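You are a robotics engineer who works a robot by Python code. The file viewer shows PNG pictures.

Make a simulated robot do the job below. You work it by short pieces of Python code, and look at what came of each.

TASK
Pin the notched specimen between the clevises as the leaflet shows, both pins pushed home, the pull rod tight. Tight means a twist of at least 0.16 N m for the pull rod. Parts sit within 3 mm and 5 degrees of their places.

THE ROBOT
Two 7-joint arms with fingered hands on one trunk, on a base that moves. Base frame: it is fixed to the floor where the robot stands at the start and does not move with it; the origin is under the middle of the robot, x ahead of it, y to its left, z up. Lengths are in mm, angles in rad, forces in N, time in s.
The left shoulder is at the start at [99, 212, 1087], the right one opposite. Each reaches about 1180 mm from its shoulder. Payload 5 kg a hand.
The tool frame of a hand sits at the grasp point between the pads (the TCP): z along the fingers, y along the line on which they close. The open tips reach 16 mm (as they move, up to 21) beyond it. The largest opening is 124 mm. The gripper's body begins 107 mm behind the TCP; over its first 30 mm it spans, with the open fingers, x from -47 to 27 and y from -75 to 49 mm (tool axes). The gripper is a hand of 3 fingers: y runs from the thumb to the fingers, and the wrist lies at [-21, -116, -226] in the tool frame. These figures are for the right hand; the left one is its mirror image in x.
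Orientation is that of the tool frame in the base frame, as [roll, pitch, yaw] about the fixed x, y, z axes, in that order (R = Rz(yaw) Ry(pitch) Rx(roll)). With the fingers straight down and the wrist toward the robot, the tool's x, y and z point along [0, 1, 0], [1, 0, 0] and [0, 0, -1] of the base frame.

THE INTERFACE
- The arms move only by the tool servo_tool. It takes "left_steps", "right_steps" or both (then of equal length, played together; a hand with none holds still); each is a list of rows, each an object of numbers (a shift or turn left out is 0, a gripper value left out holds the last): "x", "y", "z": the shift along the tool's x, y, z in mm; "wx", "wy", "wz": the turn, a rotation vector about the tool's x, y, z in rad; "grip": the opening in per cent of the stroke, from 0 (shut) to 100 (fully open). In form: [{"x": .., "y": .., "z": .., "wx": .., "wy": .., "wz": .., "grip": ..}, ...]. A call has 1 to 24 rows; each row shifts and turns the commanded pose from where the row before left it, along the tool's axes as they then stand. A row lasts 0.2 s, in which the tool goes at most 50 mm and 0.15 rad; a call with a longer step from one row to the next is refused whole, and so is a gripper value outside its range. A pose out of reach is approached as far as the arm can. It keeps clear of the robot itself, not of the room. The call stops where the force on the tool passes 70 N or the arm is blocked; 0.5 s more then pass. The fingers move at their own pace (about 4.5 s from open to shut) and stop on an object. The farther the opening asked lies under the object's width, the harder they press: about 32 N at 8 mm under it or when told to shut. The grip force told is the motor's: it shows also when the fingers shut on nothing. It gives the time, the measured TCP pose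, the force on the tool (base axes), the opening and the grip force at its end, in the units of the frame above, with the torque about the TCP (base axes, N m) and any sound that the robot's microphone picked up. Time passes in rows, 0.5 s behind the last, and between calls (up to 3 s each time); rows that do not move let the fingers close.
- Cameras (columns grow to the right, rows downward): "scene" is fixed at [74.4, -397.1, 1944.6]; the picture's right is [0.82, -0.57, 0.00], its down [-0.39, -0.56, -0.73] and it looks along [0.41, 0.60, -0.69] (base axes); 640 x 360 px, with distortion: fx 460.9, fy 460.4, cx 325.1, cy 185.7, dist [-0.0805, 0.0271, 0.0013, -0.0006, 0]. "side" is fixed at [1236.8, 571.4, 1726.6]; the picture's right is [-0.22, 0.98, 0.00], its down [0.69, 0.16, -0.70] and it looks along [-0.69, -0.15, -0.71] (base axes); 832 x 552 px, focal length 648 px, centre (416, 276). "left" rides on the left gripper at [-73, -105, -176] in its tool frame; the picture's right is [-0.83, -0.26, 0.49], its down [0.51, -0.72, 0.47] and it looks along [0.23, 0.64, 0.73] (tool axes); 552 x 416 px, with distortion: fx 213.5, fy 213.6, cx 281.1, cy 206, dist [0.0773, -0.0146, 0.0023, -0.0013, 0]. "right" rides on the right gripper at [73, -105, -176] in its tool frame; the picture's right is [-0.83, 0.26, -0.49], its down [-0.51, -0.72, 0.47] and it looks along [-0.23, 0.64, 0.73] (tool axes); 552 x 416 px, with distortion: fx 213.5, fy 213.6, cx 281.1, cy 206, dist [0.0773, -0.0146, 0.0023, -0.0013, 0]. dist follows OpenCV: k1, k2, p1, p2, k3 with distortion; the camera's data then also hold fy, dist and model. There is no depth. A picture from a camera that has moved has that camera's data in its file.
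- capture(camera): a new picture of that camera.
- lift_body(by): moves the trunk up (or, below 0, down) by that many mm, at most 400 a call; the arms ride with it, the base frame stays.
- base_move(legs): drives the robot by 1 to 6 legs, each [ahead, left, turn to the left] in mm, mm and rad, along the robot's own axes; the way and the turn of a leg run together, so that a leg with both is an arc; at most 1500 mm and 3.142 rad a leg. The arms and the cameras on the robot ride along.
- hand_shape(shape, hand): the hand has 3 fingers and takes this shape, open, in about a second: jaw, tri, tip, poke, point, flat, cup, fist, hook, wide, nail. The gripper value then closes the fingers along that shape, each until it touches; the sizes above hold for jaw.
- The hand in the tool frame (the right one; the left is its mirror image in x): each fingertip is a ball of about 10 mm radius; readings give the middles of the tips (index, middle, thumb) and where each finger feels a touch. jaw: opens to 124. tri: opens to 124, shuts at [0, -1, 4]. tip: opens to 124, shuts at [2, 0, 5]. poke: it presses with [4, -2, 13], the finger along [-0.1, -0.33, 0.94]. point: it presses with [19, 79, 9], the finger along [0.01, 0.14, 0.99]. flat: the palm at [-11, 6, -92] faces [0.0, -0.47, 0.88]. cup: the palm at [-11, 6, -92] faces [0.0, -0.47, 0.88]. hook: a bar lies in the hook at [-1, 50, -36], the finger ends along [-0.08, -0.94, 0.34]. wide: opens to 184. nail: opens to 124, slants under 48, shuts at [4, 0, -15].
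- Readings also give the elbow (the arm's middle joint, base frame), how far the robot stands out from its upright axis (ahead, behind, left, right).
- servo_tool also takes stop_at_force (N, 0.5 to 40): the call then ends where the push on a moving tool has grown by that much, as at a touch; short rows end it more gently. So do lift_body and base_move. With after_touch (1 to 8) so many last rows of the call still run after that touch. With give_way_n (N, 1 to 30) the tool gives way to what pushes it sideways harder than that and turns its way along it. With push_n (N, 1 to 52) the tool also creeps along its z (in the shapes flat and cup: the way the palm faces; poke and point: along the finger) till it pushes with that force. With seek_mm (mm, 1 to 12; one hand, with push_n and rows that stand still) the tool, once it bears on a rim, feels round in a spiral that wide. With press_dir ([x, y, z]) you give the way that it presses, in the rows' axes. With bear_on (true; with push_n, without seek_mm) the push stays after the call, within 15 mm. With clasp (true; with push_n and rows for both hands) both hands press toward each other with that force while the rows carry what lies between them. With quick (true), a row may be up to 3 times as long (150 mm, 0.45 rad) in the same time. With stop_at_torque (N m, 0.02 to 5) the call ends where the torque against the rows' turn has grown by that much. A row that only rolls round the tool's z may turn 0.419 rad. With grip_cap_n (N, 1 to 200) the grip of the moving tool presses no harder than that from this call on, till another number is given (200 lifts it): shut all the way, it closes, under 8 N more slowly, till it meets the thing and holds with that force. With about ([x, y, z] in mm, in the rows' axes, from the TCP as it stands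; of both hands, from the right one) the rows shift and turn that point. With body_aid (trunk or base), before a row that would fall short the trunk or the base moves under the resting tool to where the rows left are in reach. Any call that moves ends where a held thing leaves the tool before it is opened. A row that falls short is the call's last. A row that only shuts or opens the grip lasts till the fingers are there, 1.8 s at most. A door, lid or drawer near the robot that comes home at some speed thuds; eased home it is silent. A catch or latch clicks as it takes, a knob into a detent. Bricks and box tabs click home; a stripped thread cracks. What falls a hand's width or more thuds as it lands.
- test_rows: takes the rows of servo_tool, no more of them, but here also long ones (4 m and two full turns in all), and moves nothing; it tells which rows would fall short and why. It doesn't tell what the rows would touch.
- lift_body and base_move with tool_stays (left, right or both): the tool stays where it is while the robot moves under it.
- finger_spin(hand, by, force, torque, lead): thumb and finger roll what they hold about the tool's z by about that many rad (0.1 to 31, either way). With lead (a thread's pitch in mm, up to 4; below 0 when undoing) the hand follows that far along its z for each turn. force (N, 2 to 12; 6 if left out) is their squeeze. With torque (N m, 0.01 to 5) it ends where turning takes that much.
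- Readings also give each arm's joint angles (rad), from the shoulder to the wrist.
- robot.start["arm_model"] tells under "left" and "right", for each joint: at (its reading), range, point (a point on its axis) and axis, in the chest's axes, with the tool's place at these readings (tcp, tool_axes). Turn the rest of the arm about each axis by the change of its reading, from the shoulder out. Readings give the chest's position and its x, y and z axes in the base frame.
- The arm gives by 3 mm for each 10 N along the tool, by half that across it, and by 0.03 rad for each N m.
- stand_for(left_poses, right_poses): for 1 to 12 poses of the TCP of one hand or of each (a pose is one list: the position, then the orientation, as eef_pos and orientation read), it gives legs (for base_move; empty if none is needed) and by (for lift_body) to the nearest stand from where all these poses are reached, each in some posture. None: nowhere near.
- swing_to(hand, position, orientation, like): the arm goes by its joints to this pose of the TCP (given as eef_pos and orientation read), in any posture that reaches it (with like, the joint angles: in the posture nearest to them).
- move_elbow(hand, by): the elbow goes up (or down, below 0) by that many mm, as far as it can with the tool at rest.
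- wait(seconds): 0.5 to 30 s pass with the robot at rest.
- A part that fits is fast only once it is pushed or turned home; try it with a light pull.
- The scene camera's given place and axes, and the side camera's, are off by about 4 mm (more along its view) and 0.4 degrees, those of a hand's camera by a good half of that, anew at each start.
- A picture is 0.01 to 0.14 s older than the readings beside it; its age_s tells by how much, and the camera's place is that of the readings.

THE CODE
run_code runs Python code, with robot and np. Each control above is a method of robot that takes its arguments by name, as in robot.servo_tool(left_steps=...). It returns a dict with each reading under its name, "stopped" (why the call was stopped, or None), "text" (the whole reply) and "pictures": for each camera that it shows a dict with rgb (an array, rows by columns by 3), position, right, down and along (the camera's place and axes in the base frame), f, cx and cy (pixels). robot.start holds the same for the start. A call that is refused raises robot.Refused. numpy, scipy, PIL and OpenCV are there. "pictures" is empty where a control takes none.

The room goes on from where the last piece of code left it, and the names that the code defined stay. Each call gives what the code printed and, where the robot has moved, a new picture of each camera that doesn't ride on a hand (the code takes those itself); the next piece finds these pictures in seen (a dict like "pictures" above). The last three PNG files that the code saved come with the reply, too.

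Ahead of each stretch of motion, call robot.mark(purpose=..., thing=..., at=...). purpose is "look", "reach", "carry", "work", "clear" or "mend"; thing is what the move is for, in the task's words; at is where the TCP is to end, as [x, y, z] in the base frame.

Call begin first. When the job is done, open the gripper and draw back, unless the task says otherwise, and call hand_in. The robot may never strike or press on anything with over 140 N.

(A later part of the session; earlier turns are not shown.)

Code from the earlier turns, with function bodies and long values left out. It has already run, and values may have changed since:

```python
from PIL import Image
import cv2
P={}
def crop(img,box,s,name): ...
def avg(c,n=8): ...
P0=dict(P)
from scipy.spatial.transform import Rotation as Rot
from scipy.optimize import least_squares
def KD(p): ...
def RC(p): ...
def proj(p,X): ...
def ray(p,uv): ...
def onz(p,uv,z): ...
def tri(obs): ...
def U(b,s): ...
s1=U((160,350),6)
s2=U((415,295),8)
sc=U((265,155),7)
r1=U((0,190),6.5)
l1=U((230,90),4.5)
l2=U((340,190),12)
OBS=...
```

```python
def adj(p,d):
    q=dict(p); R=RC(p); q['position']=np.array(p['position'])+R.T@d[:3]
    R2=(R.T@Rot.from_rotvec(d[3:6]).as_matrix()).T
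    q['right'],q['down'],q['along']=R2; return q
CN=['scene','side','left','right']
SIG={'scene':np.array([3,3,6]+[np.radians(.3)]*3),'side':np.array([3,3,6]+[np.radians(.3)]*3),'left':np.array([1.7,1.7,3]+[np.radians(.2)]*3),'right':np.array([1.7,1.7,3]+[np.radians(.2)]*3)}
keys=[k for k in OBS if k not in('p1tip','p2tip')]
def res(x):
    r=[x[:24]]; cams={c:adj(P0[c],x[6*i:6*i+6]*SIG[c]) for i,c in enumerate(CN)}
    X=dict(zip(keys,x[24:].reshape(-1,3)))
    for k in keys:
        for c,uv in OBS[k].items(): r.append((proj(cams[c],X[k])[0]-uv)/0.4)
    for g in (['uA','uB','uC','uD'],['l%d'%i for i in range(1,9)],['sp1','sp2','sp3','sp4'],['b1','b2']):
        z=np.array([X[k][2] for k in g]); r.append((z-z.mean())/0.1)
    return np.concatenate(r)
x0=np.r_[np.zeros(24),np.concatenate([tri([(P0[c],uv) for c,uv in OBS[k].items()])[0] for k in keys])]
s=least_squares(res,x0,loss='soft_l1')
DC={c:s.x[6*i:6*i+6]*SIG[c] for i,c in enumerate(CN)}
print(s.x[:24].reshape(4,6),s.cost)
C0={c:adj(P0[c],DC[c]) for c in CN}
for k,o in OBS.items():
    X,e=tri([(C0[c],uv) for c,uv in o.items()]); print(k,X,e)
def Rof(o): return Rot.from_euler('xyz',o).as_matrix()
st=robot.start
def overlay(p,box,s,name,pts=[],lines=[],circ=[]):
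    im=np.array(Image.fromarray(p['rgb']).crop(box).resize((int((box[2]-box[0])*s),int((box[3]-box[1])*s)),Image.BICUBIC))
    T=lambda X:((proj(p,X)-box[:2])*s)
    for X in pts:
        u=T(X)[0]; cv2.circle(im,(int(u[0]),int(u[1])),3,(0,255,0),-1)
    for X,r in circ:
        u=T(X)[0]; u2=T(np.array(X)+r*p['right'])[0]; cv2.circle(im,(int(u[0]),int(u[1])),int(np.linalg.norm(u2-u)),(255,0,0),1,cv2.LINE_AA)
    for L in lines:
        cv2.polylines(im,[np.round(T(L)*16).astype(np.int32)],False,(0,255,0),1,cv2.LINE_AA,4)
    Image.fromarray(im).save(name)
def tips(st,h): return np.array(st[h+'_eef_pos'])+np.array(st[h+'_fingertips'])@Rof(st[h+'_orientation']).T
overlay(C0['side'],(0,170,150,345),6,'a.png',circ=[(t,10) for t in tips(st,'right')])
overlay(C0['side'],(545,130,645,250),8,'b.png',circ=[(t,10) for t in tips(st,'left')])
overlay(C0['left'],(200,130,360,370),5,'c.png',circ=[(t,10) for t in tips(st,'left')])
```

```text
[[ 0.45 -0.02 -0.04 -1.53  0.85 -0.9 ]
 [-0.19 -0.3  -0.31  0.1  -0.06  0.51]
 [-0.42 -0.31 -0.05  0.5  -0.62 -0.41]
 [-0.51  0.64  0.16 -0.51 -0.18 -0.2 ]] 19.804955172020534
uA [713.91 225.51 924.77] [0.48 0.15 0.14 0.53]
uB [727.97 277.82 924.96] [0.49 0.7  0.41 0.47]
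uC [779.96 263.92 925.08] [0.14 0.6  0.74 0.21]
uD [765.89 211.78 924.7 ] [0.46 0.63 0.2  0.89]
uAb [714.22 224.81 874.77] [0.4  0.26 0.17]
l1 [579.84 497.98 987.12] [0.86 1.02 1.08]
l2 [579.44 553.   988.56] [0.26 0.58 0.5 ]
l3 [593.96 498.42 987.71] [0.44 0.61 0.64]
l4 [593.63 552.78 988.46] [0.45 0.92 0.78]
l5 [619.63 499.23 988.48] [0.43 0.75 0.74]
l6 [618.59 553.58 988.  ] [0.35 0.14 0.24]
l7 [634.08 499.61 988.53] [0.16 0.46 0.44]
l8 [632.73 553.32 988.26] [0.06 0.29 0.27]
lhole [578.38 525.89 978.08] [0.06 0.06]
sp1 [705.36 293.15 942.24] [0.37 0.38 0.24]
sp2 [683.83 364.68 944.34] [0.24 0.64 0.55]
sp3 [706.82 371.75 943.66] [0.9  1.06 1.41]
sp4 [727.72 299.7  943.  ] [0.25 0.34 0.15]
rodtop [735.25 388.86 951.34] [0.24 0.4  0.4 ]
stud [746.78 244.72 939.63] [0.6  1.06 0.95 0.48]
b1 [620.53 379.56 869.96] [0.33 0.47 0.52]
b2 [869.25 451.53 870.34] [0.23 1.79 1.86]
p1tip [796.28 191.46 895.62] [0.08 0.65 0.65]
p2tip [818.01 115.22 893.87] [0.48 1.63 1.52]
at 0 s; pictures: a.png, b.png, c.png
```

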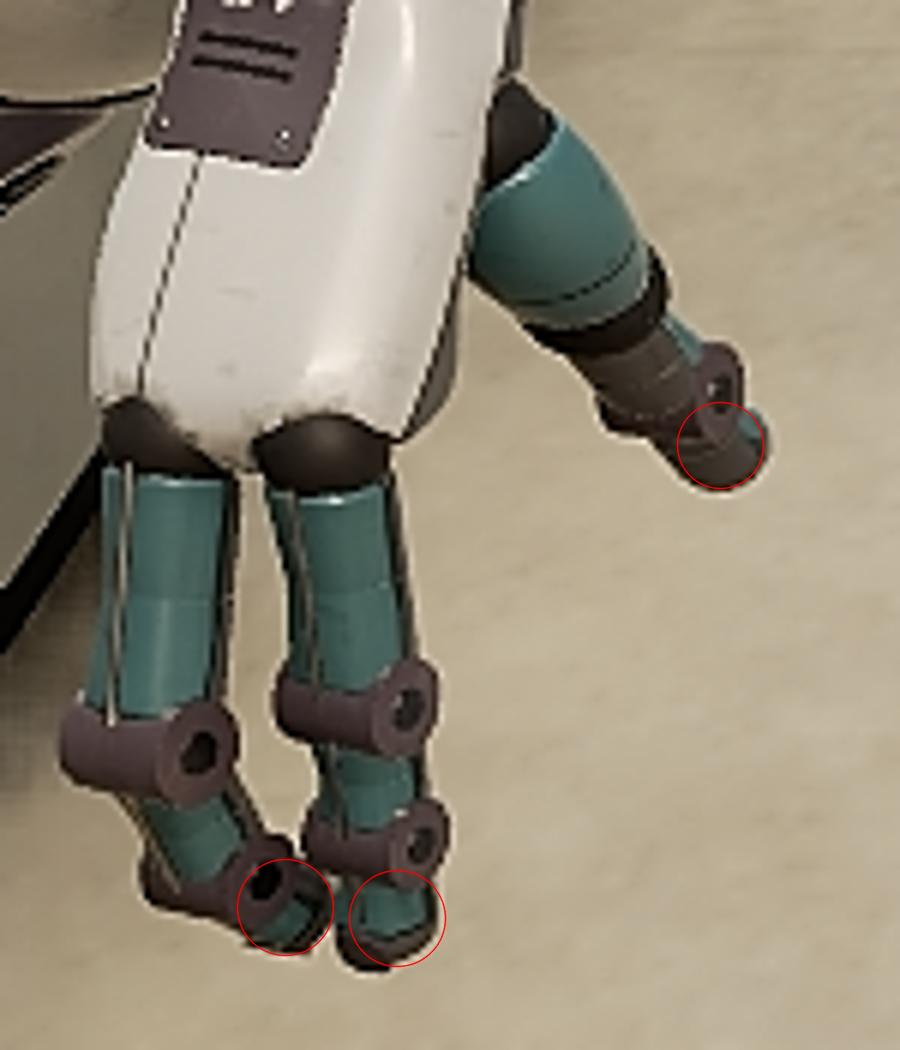

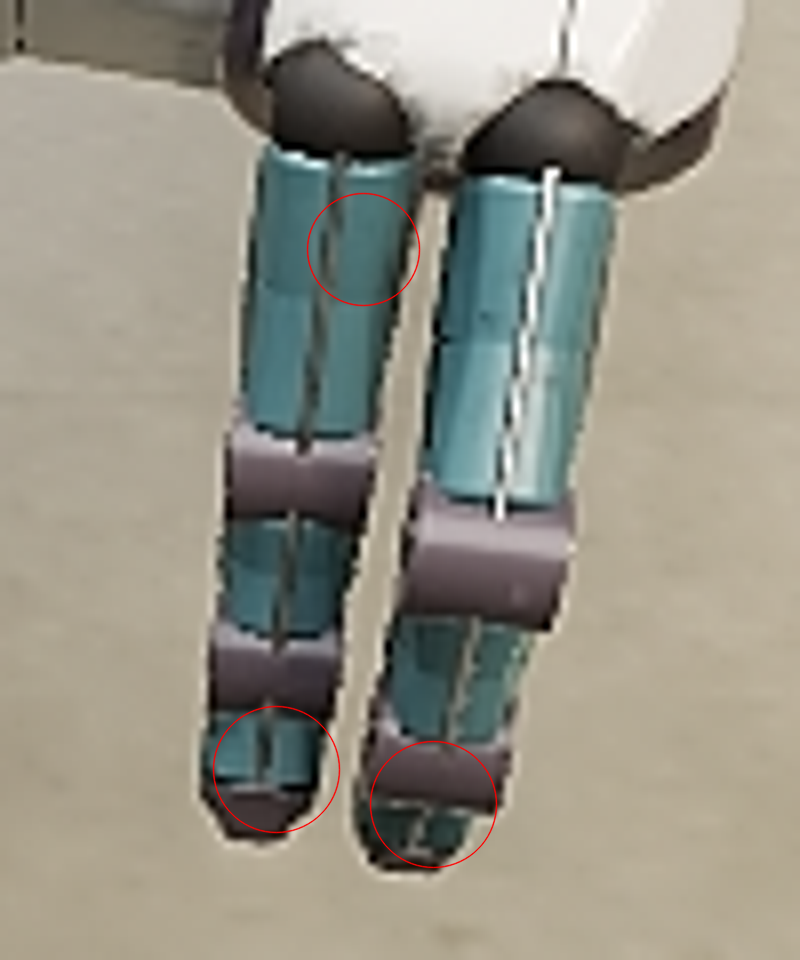

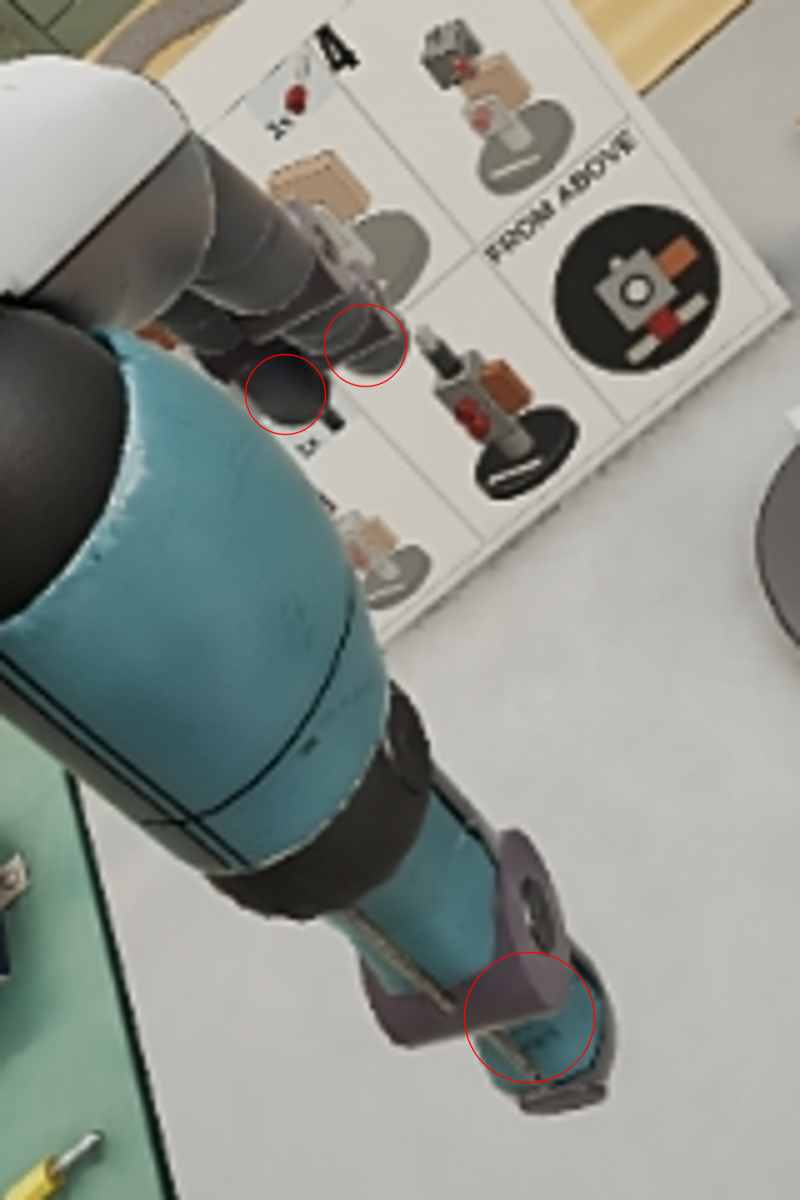

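```python
a_=U((0,170),6); b_=U((545,130),8); c_=U((200,130),5)
tr=tips(st,'right'); tl=tips(st,'left')
FIX=[('side',tr[0],a_(384,921)),('side',tr[1],a_(285,908)),('side',tr[2],a_(723,447)),('side',tl[0],b_(259,778)),('side',tl[1],b_(414,812)),('left',tl[0],c_(366,339)),('left',tl[1],c_(287,387))]
def res2(x):
    cams={c:adj(P0[c],x[6*i:6*i+6]*SIG[c]) for i,c in enumerate(CN)}
    return np.concatenate([res(x)]+[(proj(cams[c],X)[0]-uv)/1.3 for c,X,uv in FIX])
s=least_squares(res2,s.x,loss='soft_l1')
DC={c:s.x[6*i:6*i+6]*SIG[c] for i,c in enumerate(CN)}
print(s.x[:24].reshape(4,6),s.cost)
C0={c:adj(P0[c],DC[c]) for c in CN}
lf=U((245,50),7)
OBS.update({'leafTR':dict(side=(451,459),scene=lf(868,350),left=l1(258,20)),'leafBR':dict(scene=lf(643,928),left=l1(577,460)),
 'spHu':dict(scene=sc(580,373),left=l1(963,302)),'spHl':dict(scene=sc(578,428),left=l1(960,346)),
 'uH':dict(scene=sc(866,576),right=r1(611,408)),
 'p1back':dict(scene=sc(900,668),right=r1(748,604)),'p2back':dict(scene=sc(1064,767),right=r1(1141,644))})
PT={}
for k,o in OBS.items():
    X,e=tri([(C0[c],uv) for c,uv in o.items()]); PT[k]=X; print(k,X,e)
print('leaf TL',onz(C0['scene'],lf(245,50),PT['leafTR'][2]),'BL',onz(C0['scene'],lf(75,570),PT['leafBR'][2]))
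for uv in [(185,293),(724,294)]: print('table',onz(C0['side'],uv,866))
def onpl(p,uv,X0,n):
    o,d=ray(p,uv); return o+d*np.dot(np.array(X0)-o,n)/np.dot(d,n)
n=np.array([1,0,0.])
for nm,uv in dict(hole=s2(492,412),holeL=s2(454,408),holeR=s2(531,416),holeT=s2(492,384),holeB=s2(492,440),bl=s2(337,521),br=s2(624,568)).items(): print(nm,onpl(C0['side'],uv,(PT['l7']+PT['l8'])/2,n))
a=np.radians(16.5); n=np.array([np.cos(a),np.sin(a),0])
for nm,uv in dict(hu=s1(1166,231),hl=s1(1174,308),huL=s1(1135,232),huR=s1(1196,230),bl=s1(945,362),crt=s1(990,362),crb=s1(992,384)).items(): print(nm,onpl(C0['side'],uv,(PT['sp3']+PT['sp4'])/2,n))
```

```text
[[ 0.41 -0.01 -0.3  -1.49  0.65 -0.87]
 [ 0.15 -0.39 -0.52  0.2  -0.    0.29]
 [-0.8   0.42 -0.26  0.35 -0.7  -0.43]
 [-0.82  0.71 -0.11 -0.54 -0.41 -0.22]] 22.347591018772476
uA [713.03 226.5  924.49] [0.54 0.16 0.15 0.58]
uB [727.07 278.89 924.72] [0.48 0.72 0.41 0.44]
uC [779.15 264.99 924.79] [0.11 0.59 0.76 0.21]
uD [765.09 212.77 924.38] [0.51 0.65 0.22 0.94]
uAb [713.33 225.85 874.41] [0.39 0.25 0.16]
l1 [578.6  499.21 987.28] [0.92 1.04 1.12]
l2 [578.16 554.28 988.77] [0.16 0.52 0.49]
l3 [592.74 499.65 987.85] [0.49 0.62 0.67]
l4 [592.36 554.07 988.65] [0.35 0.87 0.78]
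l5 [618.43 500.48 988.6 ] [0.49 0.77 0.76]
l6 [617.36 554.88 988.17] [0.26 0.06 0.22]
l7 [632.89 500.87 988.63] [0.15 0.48 0.44]
l8 [631.51 554.63 988.4 ] [0.05 0.27 0.26]
lhole [577.13 527.1  978.25] [0.03 0.03]
sp1 [704.41 294.22 942.05] [0.35 0.37 0.24]
sp2 [682.8  365.83 944.23] [0.25 0.63 0.54]
sp3 [705.81 372.92 943.53] [0.89 1.05 1.39]
sp4 [726.8  300.79 942.79] [0.22 0.34 0.17]
rodtop [734.27 390.06 951.2 ] [0.25 0.43 0.43]
stud [745.94 245.74 939.37] [0.55 1.04 0.9  0.49]
b1 [619.39 380.74 869.84] [0.36 0.51 0.57]
b2 [868.39 452.93 870.03] [0.25 1.83 1.92]
p1tip [795.52 192.45 895.26] [0.09 0.69 0.66]
p2tip [817.33 116.11 893.44] [0.51 1.66 1.51]
leafTR [ 903.67  542.99 1129.03] [9.54 4.81 6.24]
leafBR [760.29 517.51 864.04] [3.08 3.08]
spHu [685.35 353.67 927.83] [0.76 0.76]
spHl [685.67 352.78 893.43] [1.14 1.14]
uH [738.51 218.76 887.1 ] [0. 0.]
p1back [711.37 167.32 897.56] [0.45 0.45]
p2back [732.83  91.24 897.6 ] [0.39 0.39]
leaf TL [ 813.85  955.39 1129.03] BL [672.56 931.85 864.04]
table [537.97 -18.7  866.  ]
table [326.28 943.1  866.  ]
hole [632.2  527.5  974.58]
holeL [632.2  520.44 973.83]
holeR [632.2  534.73 975.37]
holeT [632.2  526.97 982.66]
holeB [632.2  528.04 966.4 ]
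bl [632.2  500.21 933.8 ]
br [632.2  555.4  934.97]
hu [709.87 358.56 923.42]
hl [709.95 358.29 889.58]
huL [712.05 351.2  923.75]
huR [707.76 365.7  923.12]
bl [727.05 300.58 871.14]
crt [723.8  311.55 869.93]
crb [723.94 311.06 859.7 ]
at 0 s; pictures: none, as the robot has not moved
```

```python
def Rdown(hd,tilt=0,side=0):
    # tool y heading hd (deg); tilt about tool x, side about tool y
    a=np.radians(hd); y=np.array([np.cos(a),np.sin(a),0]); z=np.array([0,0,-1.]); x=np.cross(y,z)
    return np.c_[x,y,z]@Rot.from_euler('X',tilt,degrees=True).as_matrix()@Rot.from_euler('Y',side,degrees=True).as_matrix()
def pose(p,R): return [float(v) for v in list(p)+list(Rot.from_matrix(R).as_euler('xyz'))]
LP={'spec':([705,333,928],Rdown(16.5)),'specP':([605,505,1012],Rdown(1)),'pin1':([724,171,901],Rdown(-73.5)),'pin2':([745,95,901],Rdown(-73.5)),
'pinP':([565,527,978],Rdown(-89)),'pinP0':([490,527,1011],Rdown(-89)),'uc':([746,246,910],Rdown(-105)),'uc2':([746,246,910],Rdown(-15)),'uc3':([746,246,910],Rdown(75)),'ucP':([605,527,1030],Rdown(1)),'ucP2':([605,527,1030],Rdown(91)),'rod':([734,390,920],Rdown(0)),'rodP':([605,527,1120],Rdown(0))}
for k,(p,R) in LP.items():
    r=robot.stand_for(left_poses=[pose(p,R)]); print('L',k,r['text'][:150])
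RP={'pin1':([724,171,901],Rdown(106.5)),'pin2':([745,95,901],Rdown(106.5)),'pinP':([565,527,978],Rdown(91)),'pinP0':([490,527,1011],Rdown(91)),'uc2':LP['uc2'],'ucP2':LP['ucP2']}
for k,(p,R) in RP.items():
    r=robot.stand_for(right_poses=[pose(p,R)]); print('R',k,r['text'][:150])
```

```text
L spec legs: []
by: 0.0
L specP legs: []
by: 0.0
L pin1 legs: []
by: 0.0
L pin2 legs: []
by: 0.0
L pinP legs: []
by: 0.0
L pinP0 legs: []
by: 0.0
L uc legs: []
by: 0.0
L uc2 legs: []
by: 0.0
L uc3 legs: []
by: 0.0
L ucP legs: []
by: 0.0
L ucP2 legs: []
by: 0.0
L rod legs: []
by: 0.0
L rodP legs: []
by: 0.0
R pin1 legs: []
by: 0.0
R pin2 legs: []
by: 0.0
R pinP legs: [[75.0, 75.0, 0.0]]
by: 0.0
R pinP0 legs: [[0.0, 75.0, 0.0]]
by: 0.0
R uc2 legs: []
by: 0.0
R ucP2 legs: [[75.0, 75.0, 0.0]]
by: 0.0
at 0 s; pictures: scene, side
```

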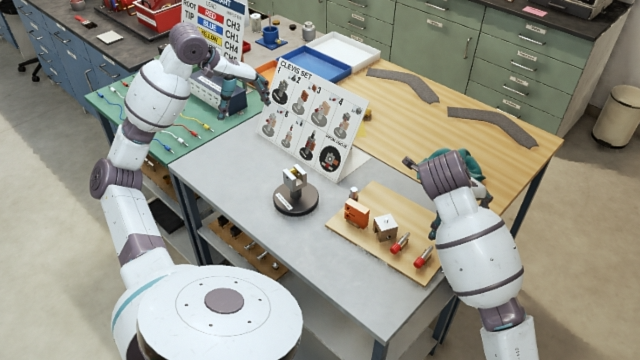

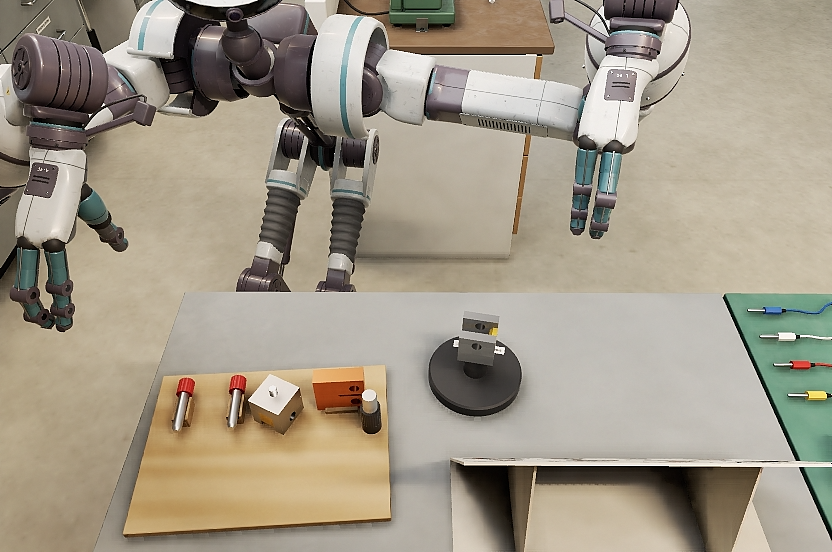

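```python
def Tm(p,R=np.eye(3)):
    T=np.eye(4);T[:3,:3]=R;T[:3,3]=p;return T
def Rz(d): return Rot.from_euler('z',d,degrees=True).as_matrix()
def ap(T,X): return np.array(X,float)@T[:3,:3].T+T[:3,3]
def seg(a,b,n=8): return np.linspace(a,b,n)
def box(x0,x1,y0,y1,z0,z1):
    L=[]
    for y in(y0,y1):
        for z in(z0,z1): L.append(seg([x0,y,z],[x1,y,z]))
    for x in(x0,x1):
        for z in(z0,z1): L.append(seg([x,y0,z],[x,y1,z]))
        for y in(y0,y1): L.append(seg([x,y,z0],[x,y,z1]))
    return L
th=np.linspace(0,2*np.pi,33)
def cx_(x,y,z,r): return np.c_[x+0*th,y+r*np.cos(th),z+r*np.sin(th)]
def cz_(x,y,z,r): return np.c_[x+r*np.cos(th),y+r*np.sin(th),z+0*th]
def W(k):
    if k=='L': return box(-27,-12.6,-27,27,-40,14)+box(12.6,27,-27,27,-40,14)+[cx_(x,0,0,7.5) for x in(-27,-12.6,12.6,27)]+[cz_(0,0,-96,75),cz_(0,0,-110,75)]
    if k=='S': return box(-12,12,-60,15,-19.5,52.5)+[cx_(x,0,z,7.5) for x in(-12,12) for z in (0,33)]
    if k=='U': return box(-27,27,-27,27,-14,37)+box(-12.6,12.6,-27,27,-14,19.5)+[cx_(x,0,0,7.5) for x in(-27,27)]+[cz_(0,0,37,6),cz_(0,0,52,6)]
    if k[0]=='P': return [cx_(-26,0,0,12),cx_(0,0,0,12),cx_(0,0,0,7),cx_(54,0,0,7),cx_(62,0,0,4)]
    if k=='R': return [cz_(0,0,0,13),cz_(0,0,46,13),cz_(0,0,46,9),cz_(0,0,80,9)]
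def WL(T,k): return [ap(T,l) for l in W(k)]
TO={'L':Tm([605.3,527.3,974.5],Rz(1.1)),'S':Tm([698.5,355.1,890.5],Rz(16.6)),'U':Tm([746.1,245.8,887.5],Rz(-105)),
 'P1':Tm([736.3,174.8,896.5],Rz(16.4)),'P2':Tm([757.8,98.6,896.5],Rz(16.4)),'R':Tm([734.3,390.1,871])}
allw=lambda ks: sum([WL(TO[k],k) for k in ks],[])
overlay(C0['side'],(160,350,400,450),6.5,'a.png',lines=allw(TO))
overlay(C0['right'],(0,190,210,310),7,'b.png',lines=allw(['U','P1','P2']))
overlay(C0['left'],(340,90,552,290),6,'c.png',lines=allw(TO))
```

```text
at 0 s; pictures: a.png, b.png, c.png
```

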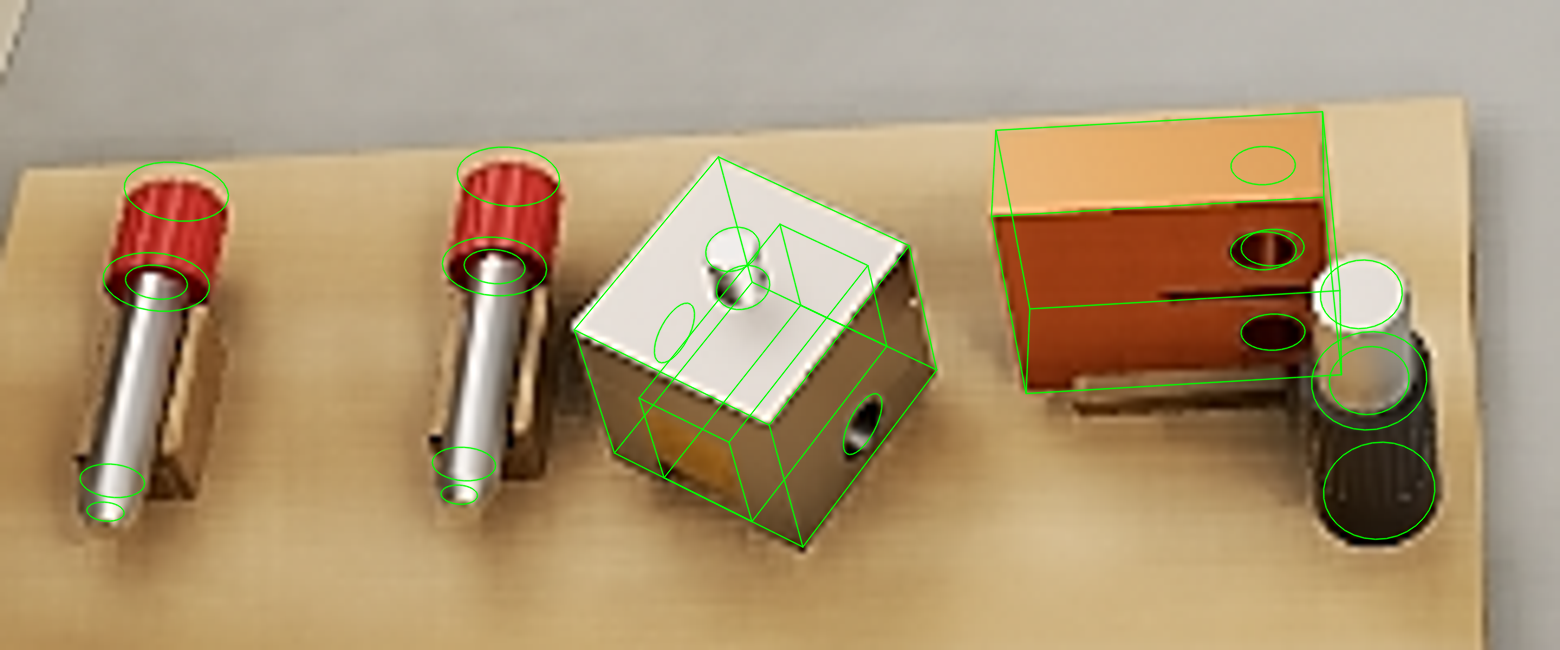

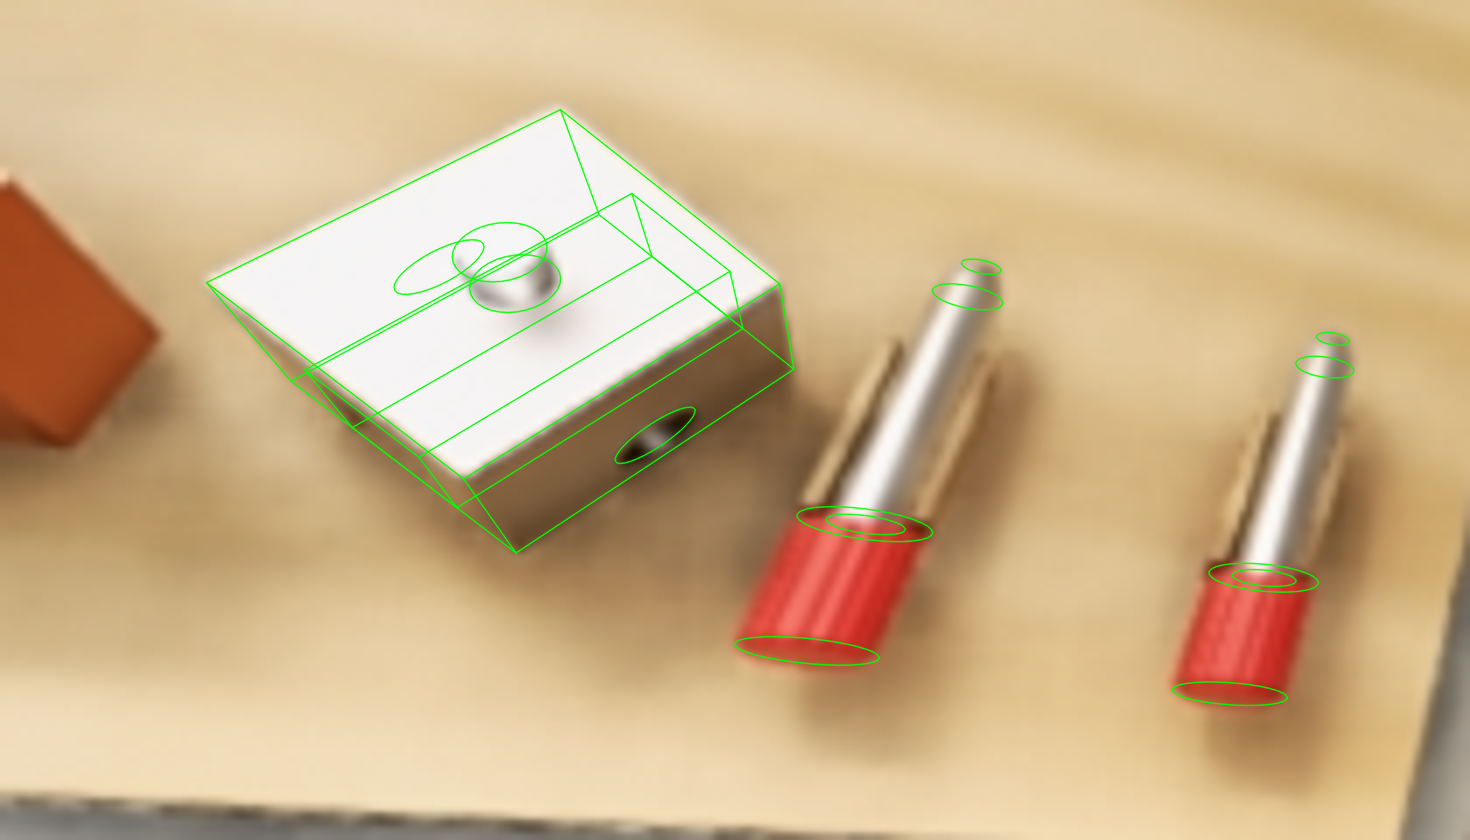

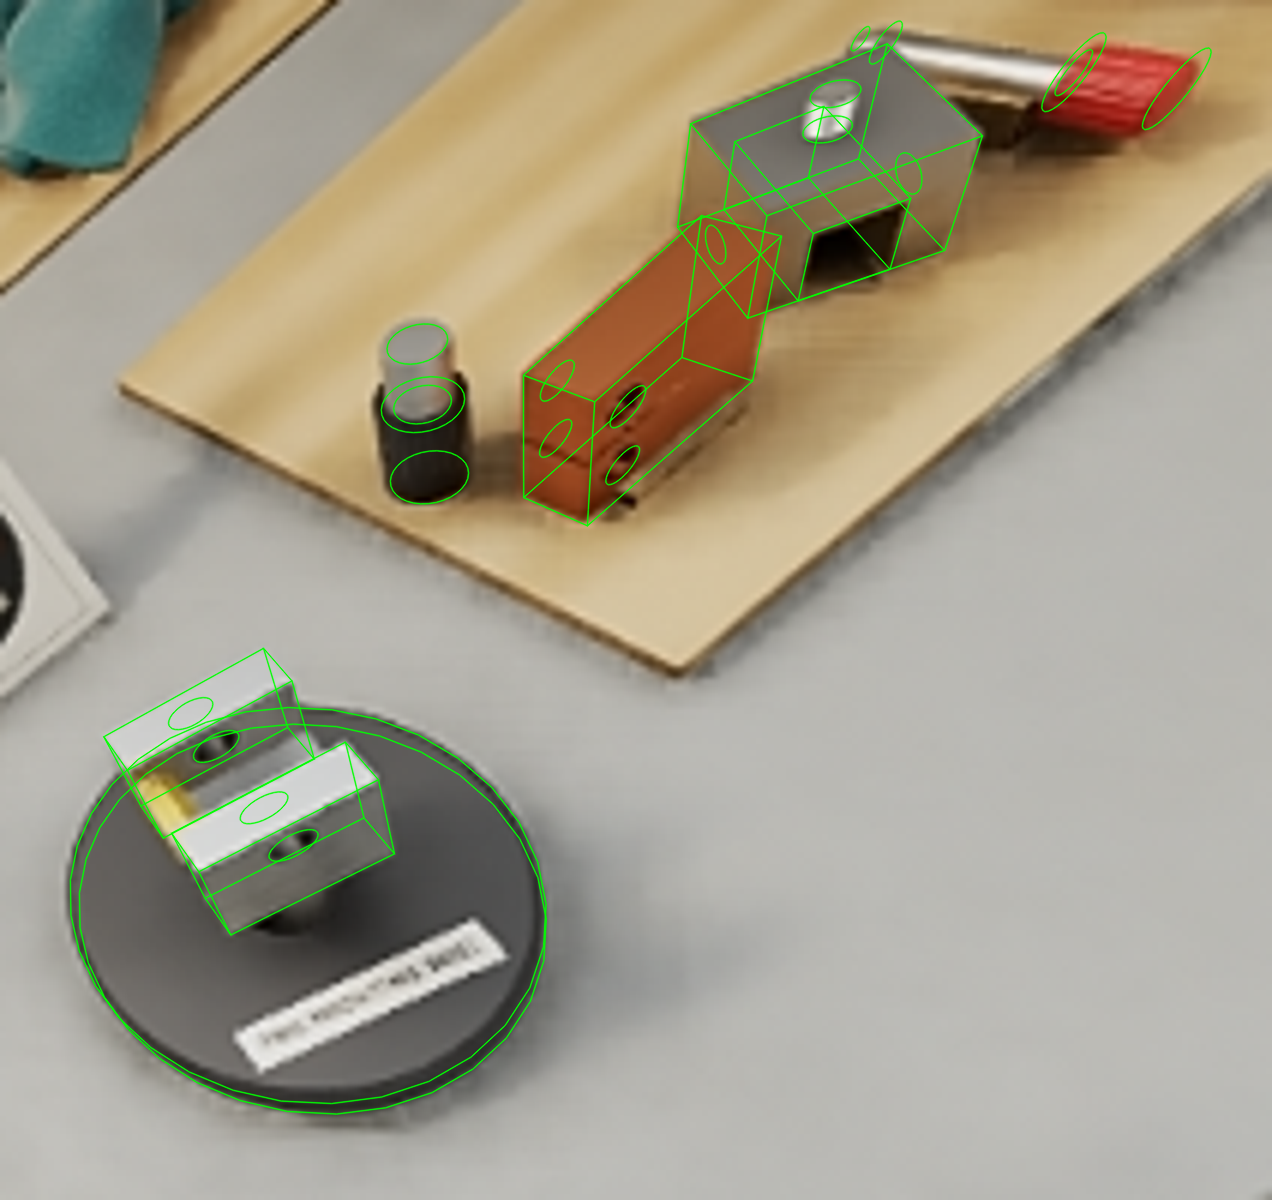

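```python
from scipy.interpolate import PchipInterpolator
from scipy.spatial.transform import Slerp
ST=dict(robot.start)
def upd(r,show=True,h='left'):
    for k,v in r.items():
        if k not in('pictures',): ST[k]=v
    if show:
        o='right' if h=='left' else 'left'
        print('\n'.join(l for l in r['text'].split('\n') if not l.startswith((o+'_','stands','chest axes','robot x','trunk'))))
    return r
def Tcur(h='left'): return Tm(ST[h+'_eef_pos'],Rof(ST[h+'_orientation']))
def rows_from(Ts,grips=None):
    rows=[]
    for i in range(1,len(Ts)):
        D=np.linalg.inv(Ts[i-1])@Ts[i]; w=Rot.from_matrix(D[:3,:3]).as_rotvec()
        r=dict(zip(['x','y','z','wx','wy','wz'],[float(v) for v in np.r_[D[:3,3],w]]))
        if grips and (i-1) in grips: r['grip']=float(np.clip(grips[i-1]/1.24,0,100))
        rows.append(r)
    return rows
def path(way,T0=None,v=42,w=0.13,blend=35,h='left',ease=True):
    T0=Tcur(h) if T0 is None else T0
    Ts=[T0]+list(way); Pp=np.array([T[:3,3] for T in Ts]); Rs=Rot.from_matrix([T[:3,:3] for T in Ts])
    d=[max(np.linalg.norm(Pp[i+1]-Pp[i])/v,(Rs[i].inv()*Rs[i+1]).magnitude()/w,1e-3) for i in range(len(way))]
    u=np.r_[0,np.cumsum(d)]; sl=Slerp(u,Rs)
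    lin=lambda t:np.array([np.interp(t,u,Pp[:,j]) for j in range(3)])
    def pos(t):
        for i in range(1,len(u)-1):
            b=min(blend/v,d[i-1]/2,d[i]/2)
            if abs(t-u[i])<b:
                s=(t-u[i]+b)/(2*b); return (1-s)**2*lin(u[i]-b)+2*s*(1-s)*Pp[i]+s*s*lin(u[i]+b)
        return lin(t)
    n=1
    while True:
        wt=np.array([min(1,0.4*(i+1),0.34*(n-i)) for i in range(n)]) if ease else np.ones(n)
        if wt.sum()>=u[-1]: break
        n+=1
    tt=np.minimum(np.r_[0,np.cumsum(wt)]/wt.sum()*u[-1],u[-1])
    return [Tm(pos(t),sl(t).as_matrix()) for t in tt]
def go(way,grips=None,h='left',test=False,still=0,T0=None,v=42,w=0.13,blend=35,ease=True,**kw):
    rows=rows_from(path(way,T0,v,w,blend,h,ease),grips)+[{'x':0.}]*still
    if test:
        print(len(rows),robot.test_rows(**{h+'_steps':rows[:24]})['text']); return
    while rows:
        r=upd(robot.servo_tool(**{h+'_steps':rows[:24]},**kw),show=len(rows)<=24,h=h); rows=rows[24:]
        if r['stopped']:
            print('STOPPED',r['stopped']); break
    return r
SH=[]
def shot(cams=('left','side'),n=6):
    d={'T':Tcur(),'tips':np.array(ST['left_fingertips'])}
    for c in cams:
        ps=[robot.capture(camera=c)['pictures'][c] for i in range(n if c in('left','right') else 2)]
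        p=dict(ps[-1]); p['rgb']=np.clip(np.mean([q['rgb'].astype(float) for q in ps],0)+.5,0,255).astype(np.uint8); d[c]=p
    SH.append(d); print('shot',len(SH)-1); return d
def cam(d,c): return adj(d[c],DC[c])
def view(d,c,X,half,name,lines=[],**kw):
    p=cam(d,c); u=proj(p,X)[0]; b=(int(u[0]-half),int(u[1]-half*.8),int(u[0]+half),int(u[1]+half*.8))
    overlay(p,b,max(1,round(600/half)),name,lines=lines,**kw); print(name,c,b,max(1,round(600/half)))
gS=ap(TO['S'],[0,-29,41]); print(gS)
pre=Tm(gS+[0,0,50],Rdown(16.6))
way=[Tm(gS+[-25,45,150],Rdown(14)),pre]
go(way,{0:56},test=True)
robot.mark(purpose='reach',thing='notched specimen',at=gS.tolist())
go(way,{0:56})
d=shot(('left','side','scene'))
overlay(cam(d,'left'),(0,0,552,416),2.5,'a.png',lines=allw(TO))
view(d,'side',gS,90,'b.png',circ=[(t,10) for t in tips(ST,'left')])
print(pre[:3,3])
```

```text
[706.78 327.31 931.5 ]
13 every row is in reach
left fingertips at the last pose, as now bent (base frame): [[777.0, 339.0, 978.0], [770.0, 363.0, 977.0], [638.0, 307.0, 980.0]]
clock: 3.1
left_eef_pos: [706.6, 327.7, 981.4]
left_orientation: [-3.139, -0.003, 1.861]
left_wrist_force: [-1.7, -0.8, -0.9]
left_torque: [0.02, -0.03, 0.01]
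left_opening: 55.1
left_finger_force: 0.1
left_shape: jaw
left_fingertips: [[-8.1, 36.3, 4.6], [14.8, 38.6, 5.0], [-0.3, -39.1, 4.1]]
left_joint angles: [0.087, 2.15, 0.597, 2.112, 1.335, -1.077, 1.342]
left_elbow: [266.0, 604.8, 1311.0]
left joints allow a turn about the tool's z of: [3.84, -2.094]
chest position: [83.7, 0.1, 1098.2]
shot 0
b.png side (244, 307, 424, 451) 7
[706.78 327.31 981.5 ]
at 3 s; pictures: scene, side, a.png, b.png
```

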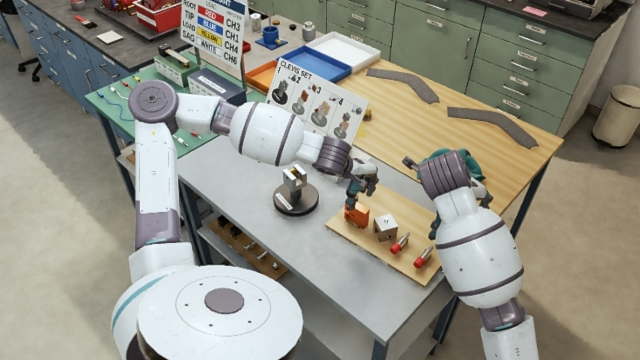

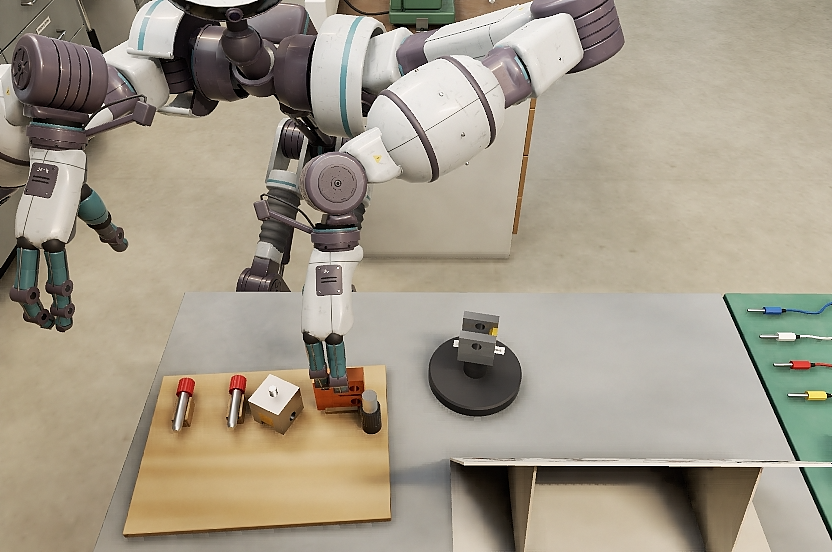

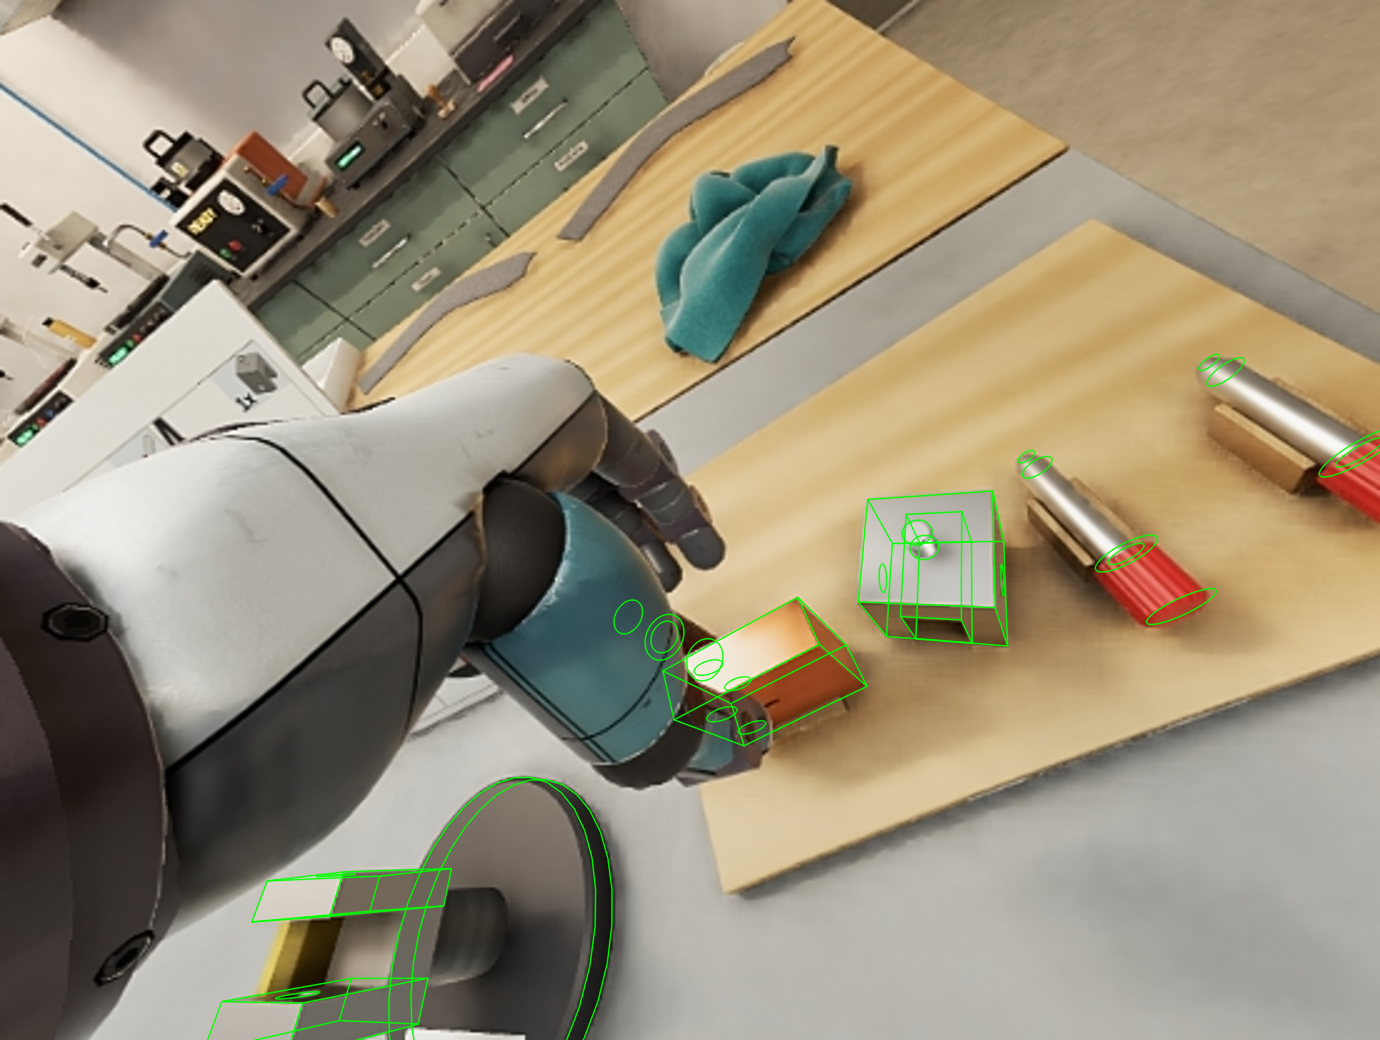

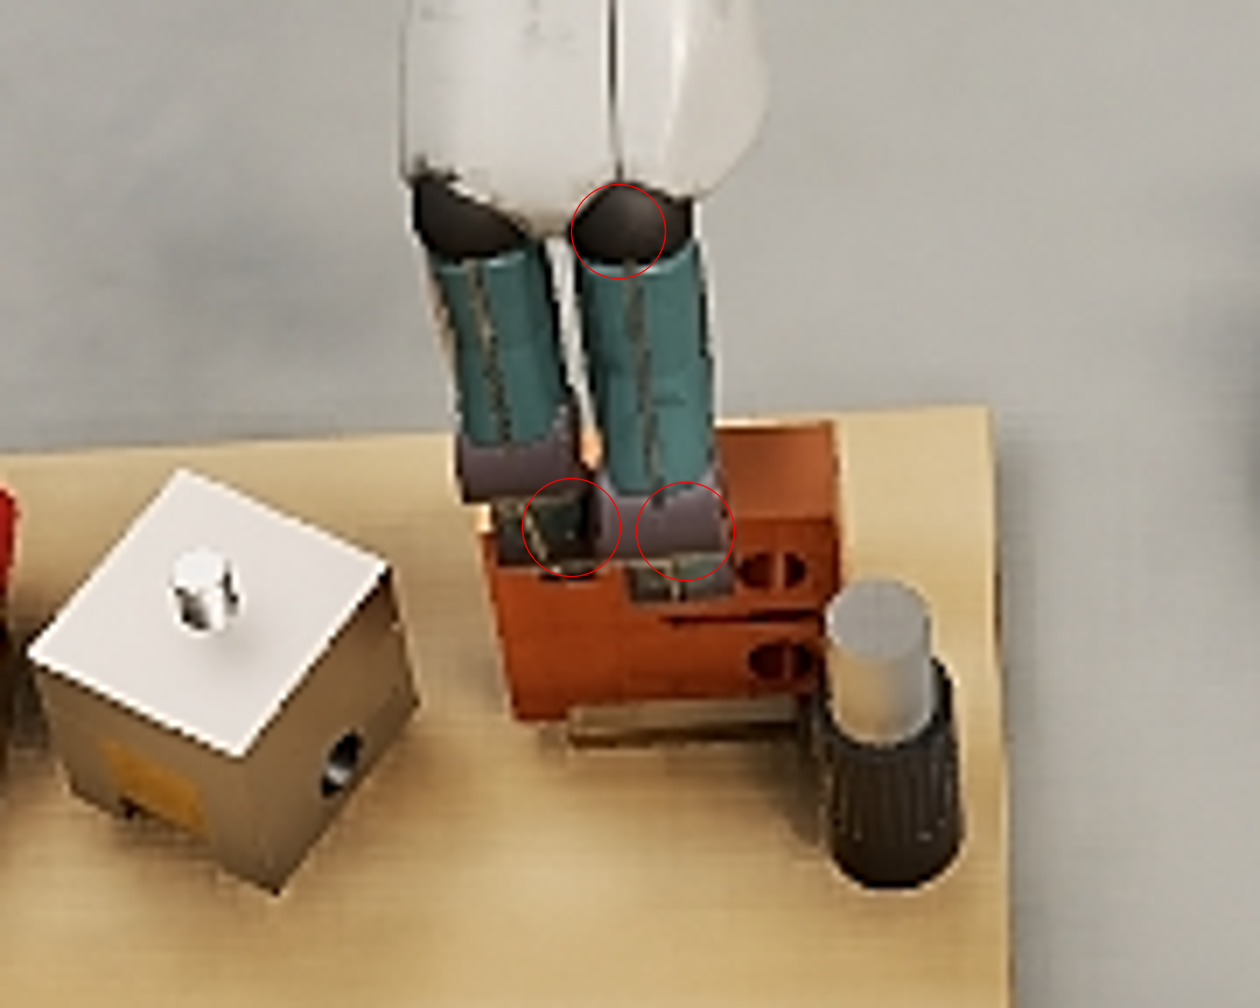

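```python
overlay(cam(d,'left'),(70,330,220,416),9,'a.png')
overlay(cam(d,'left'),(260,130,552,310),5,'b.png')
```

```text
at 3 s; pictures: a.png, b.png
```

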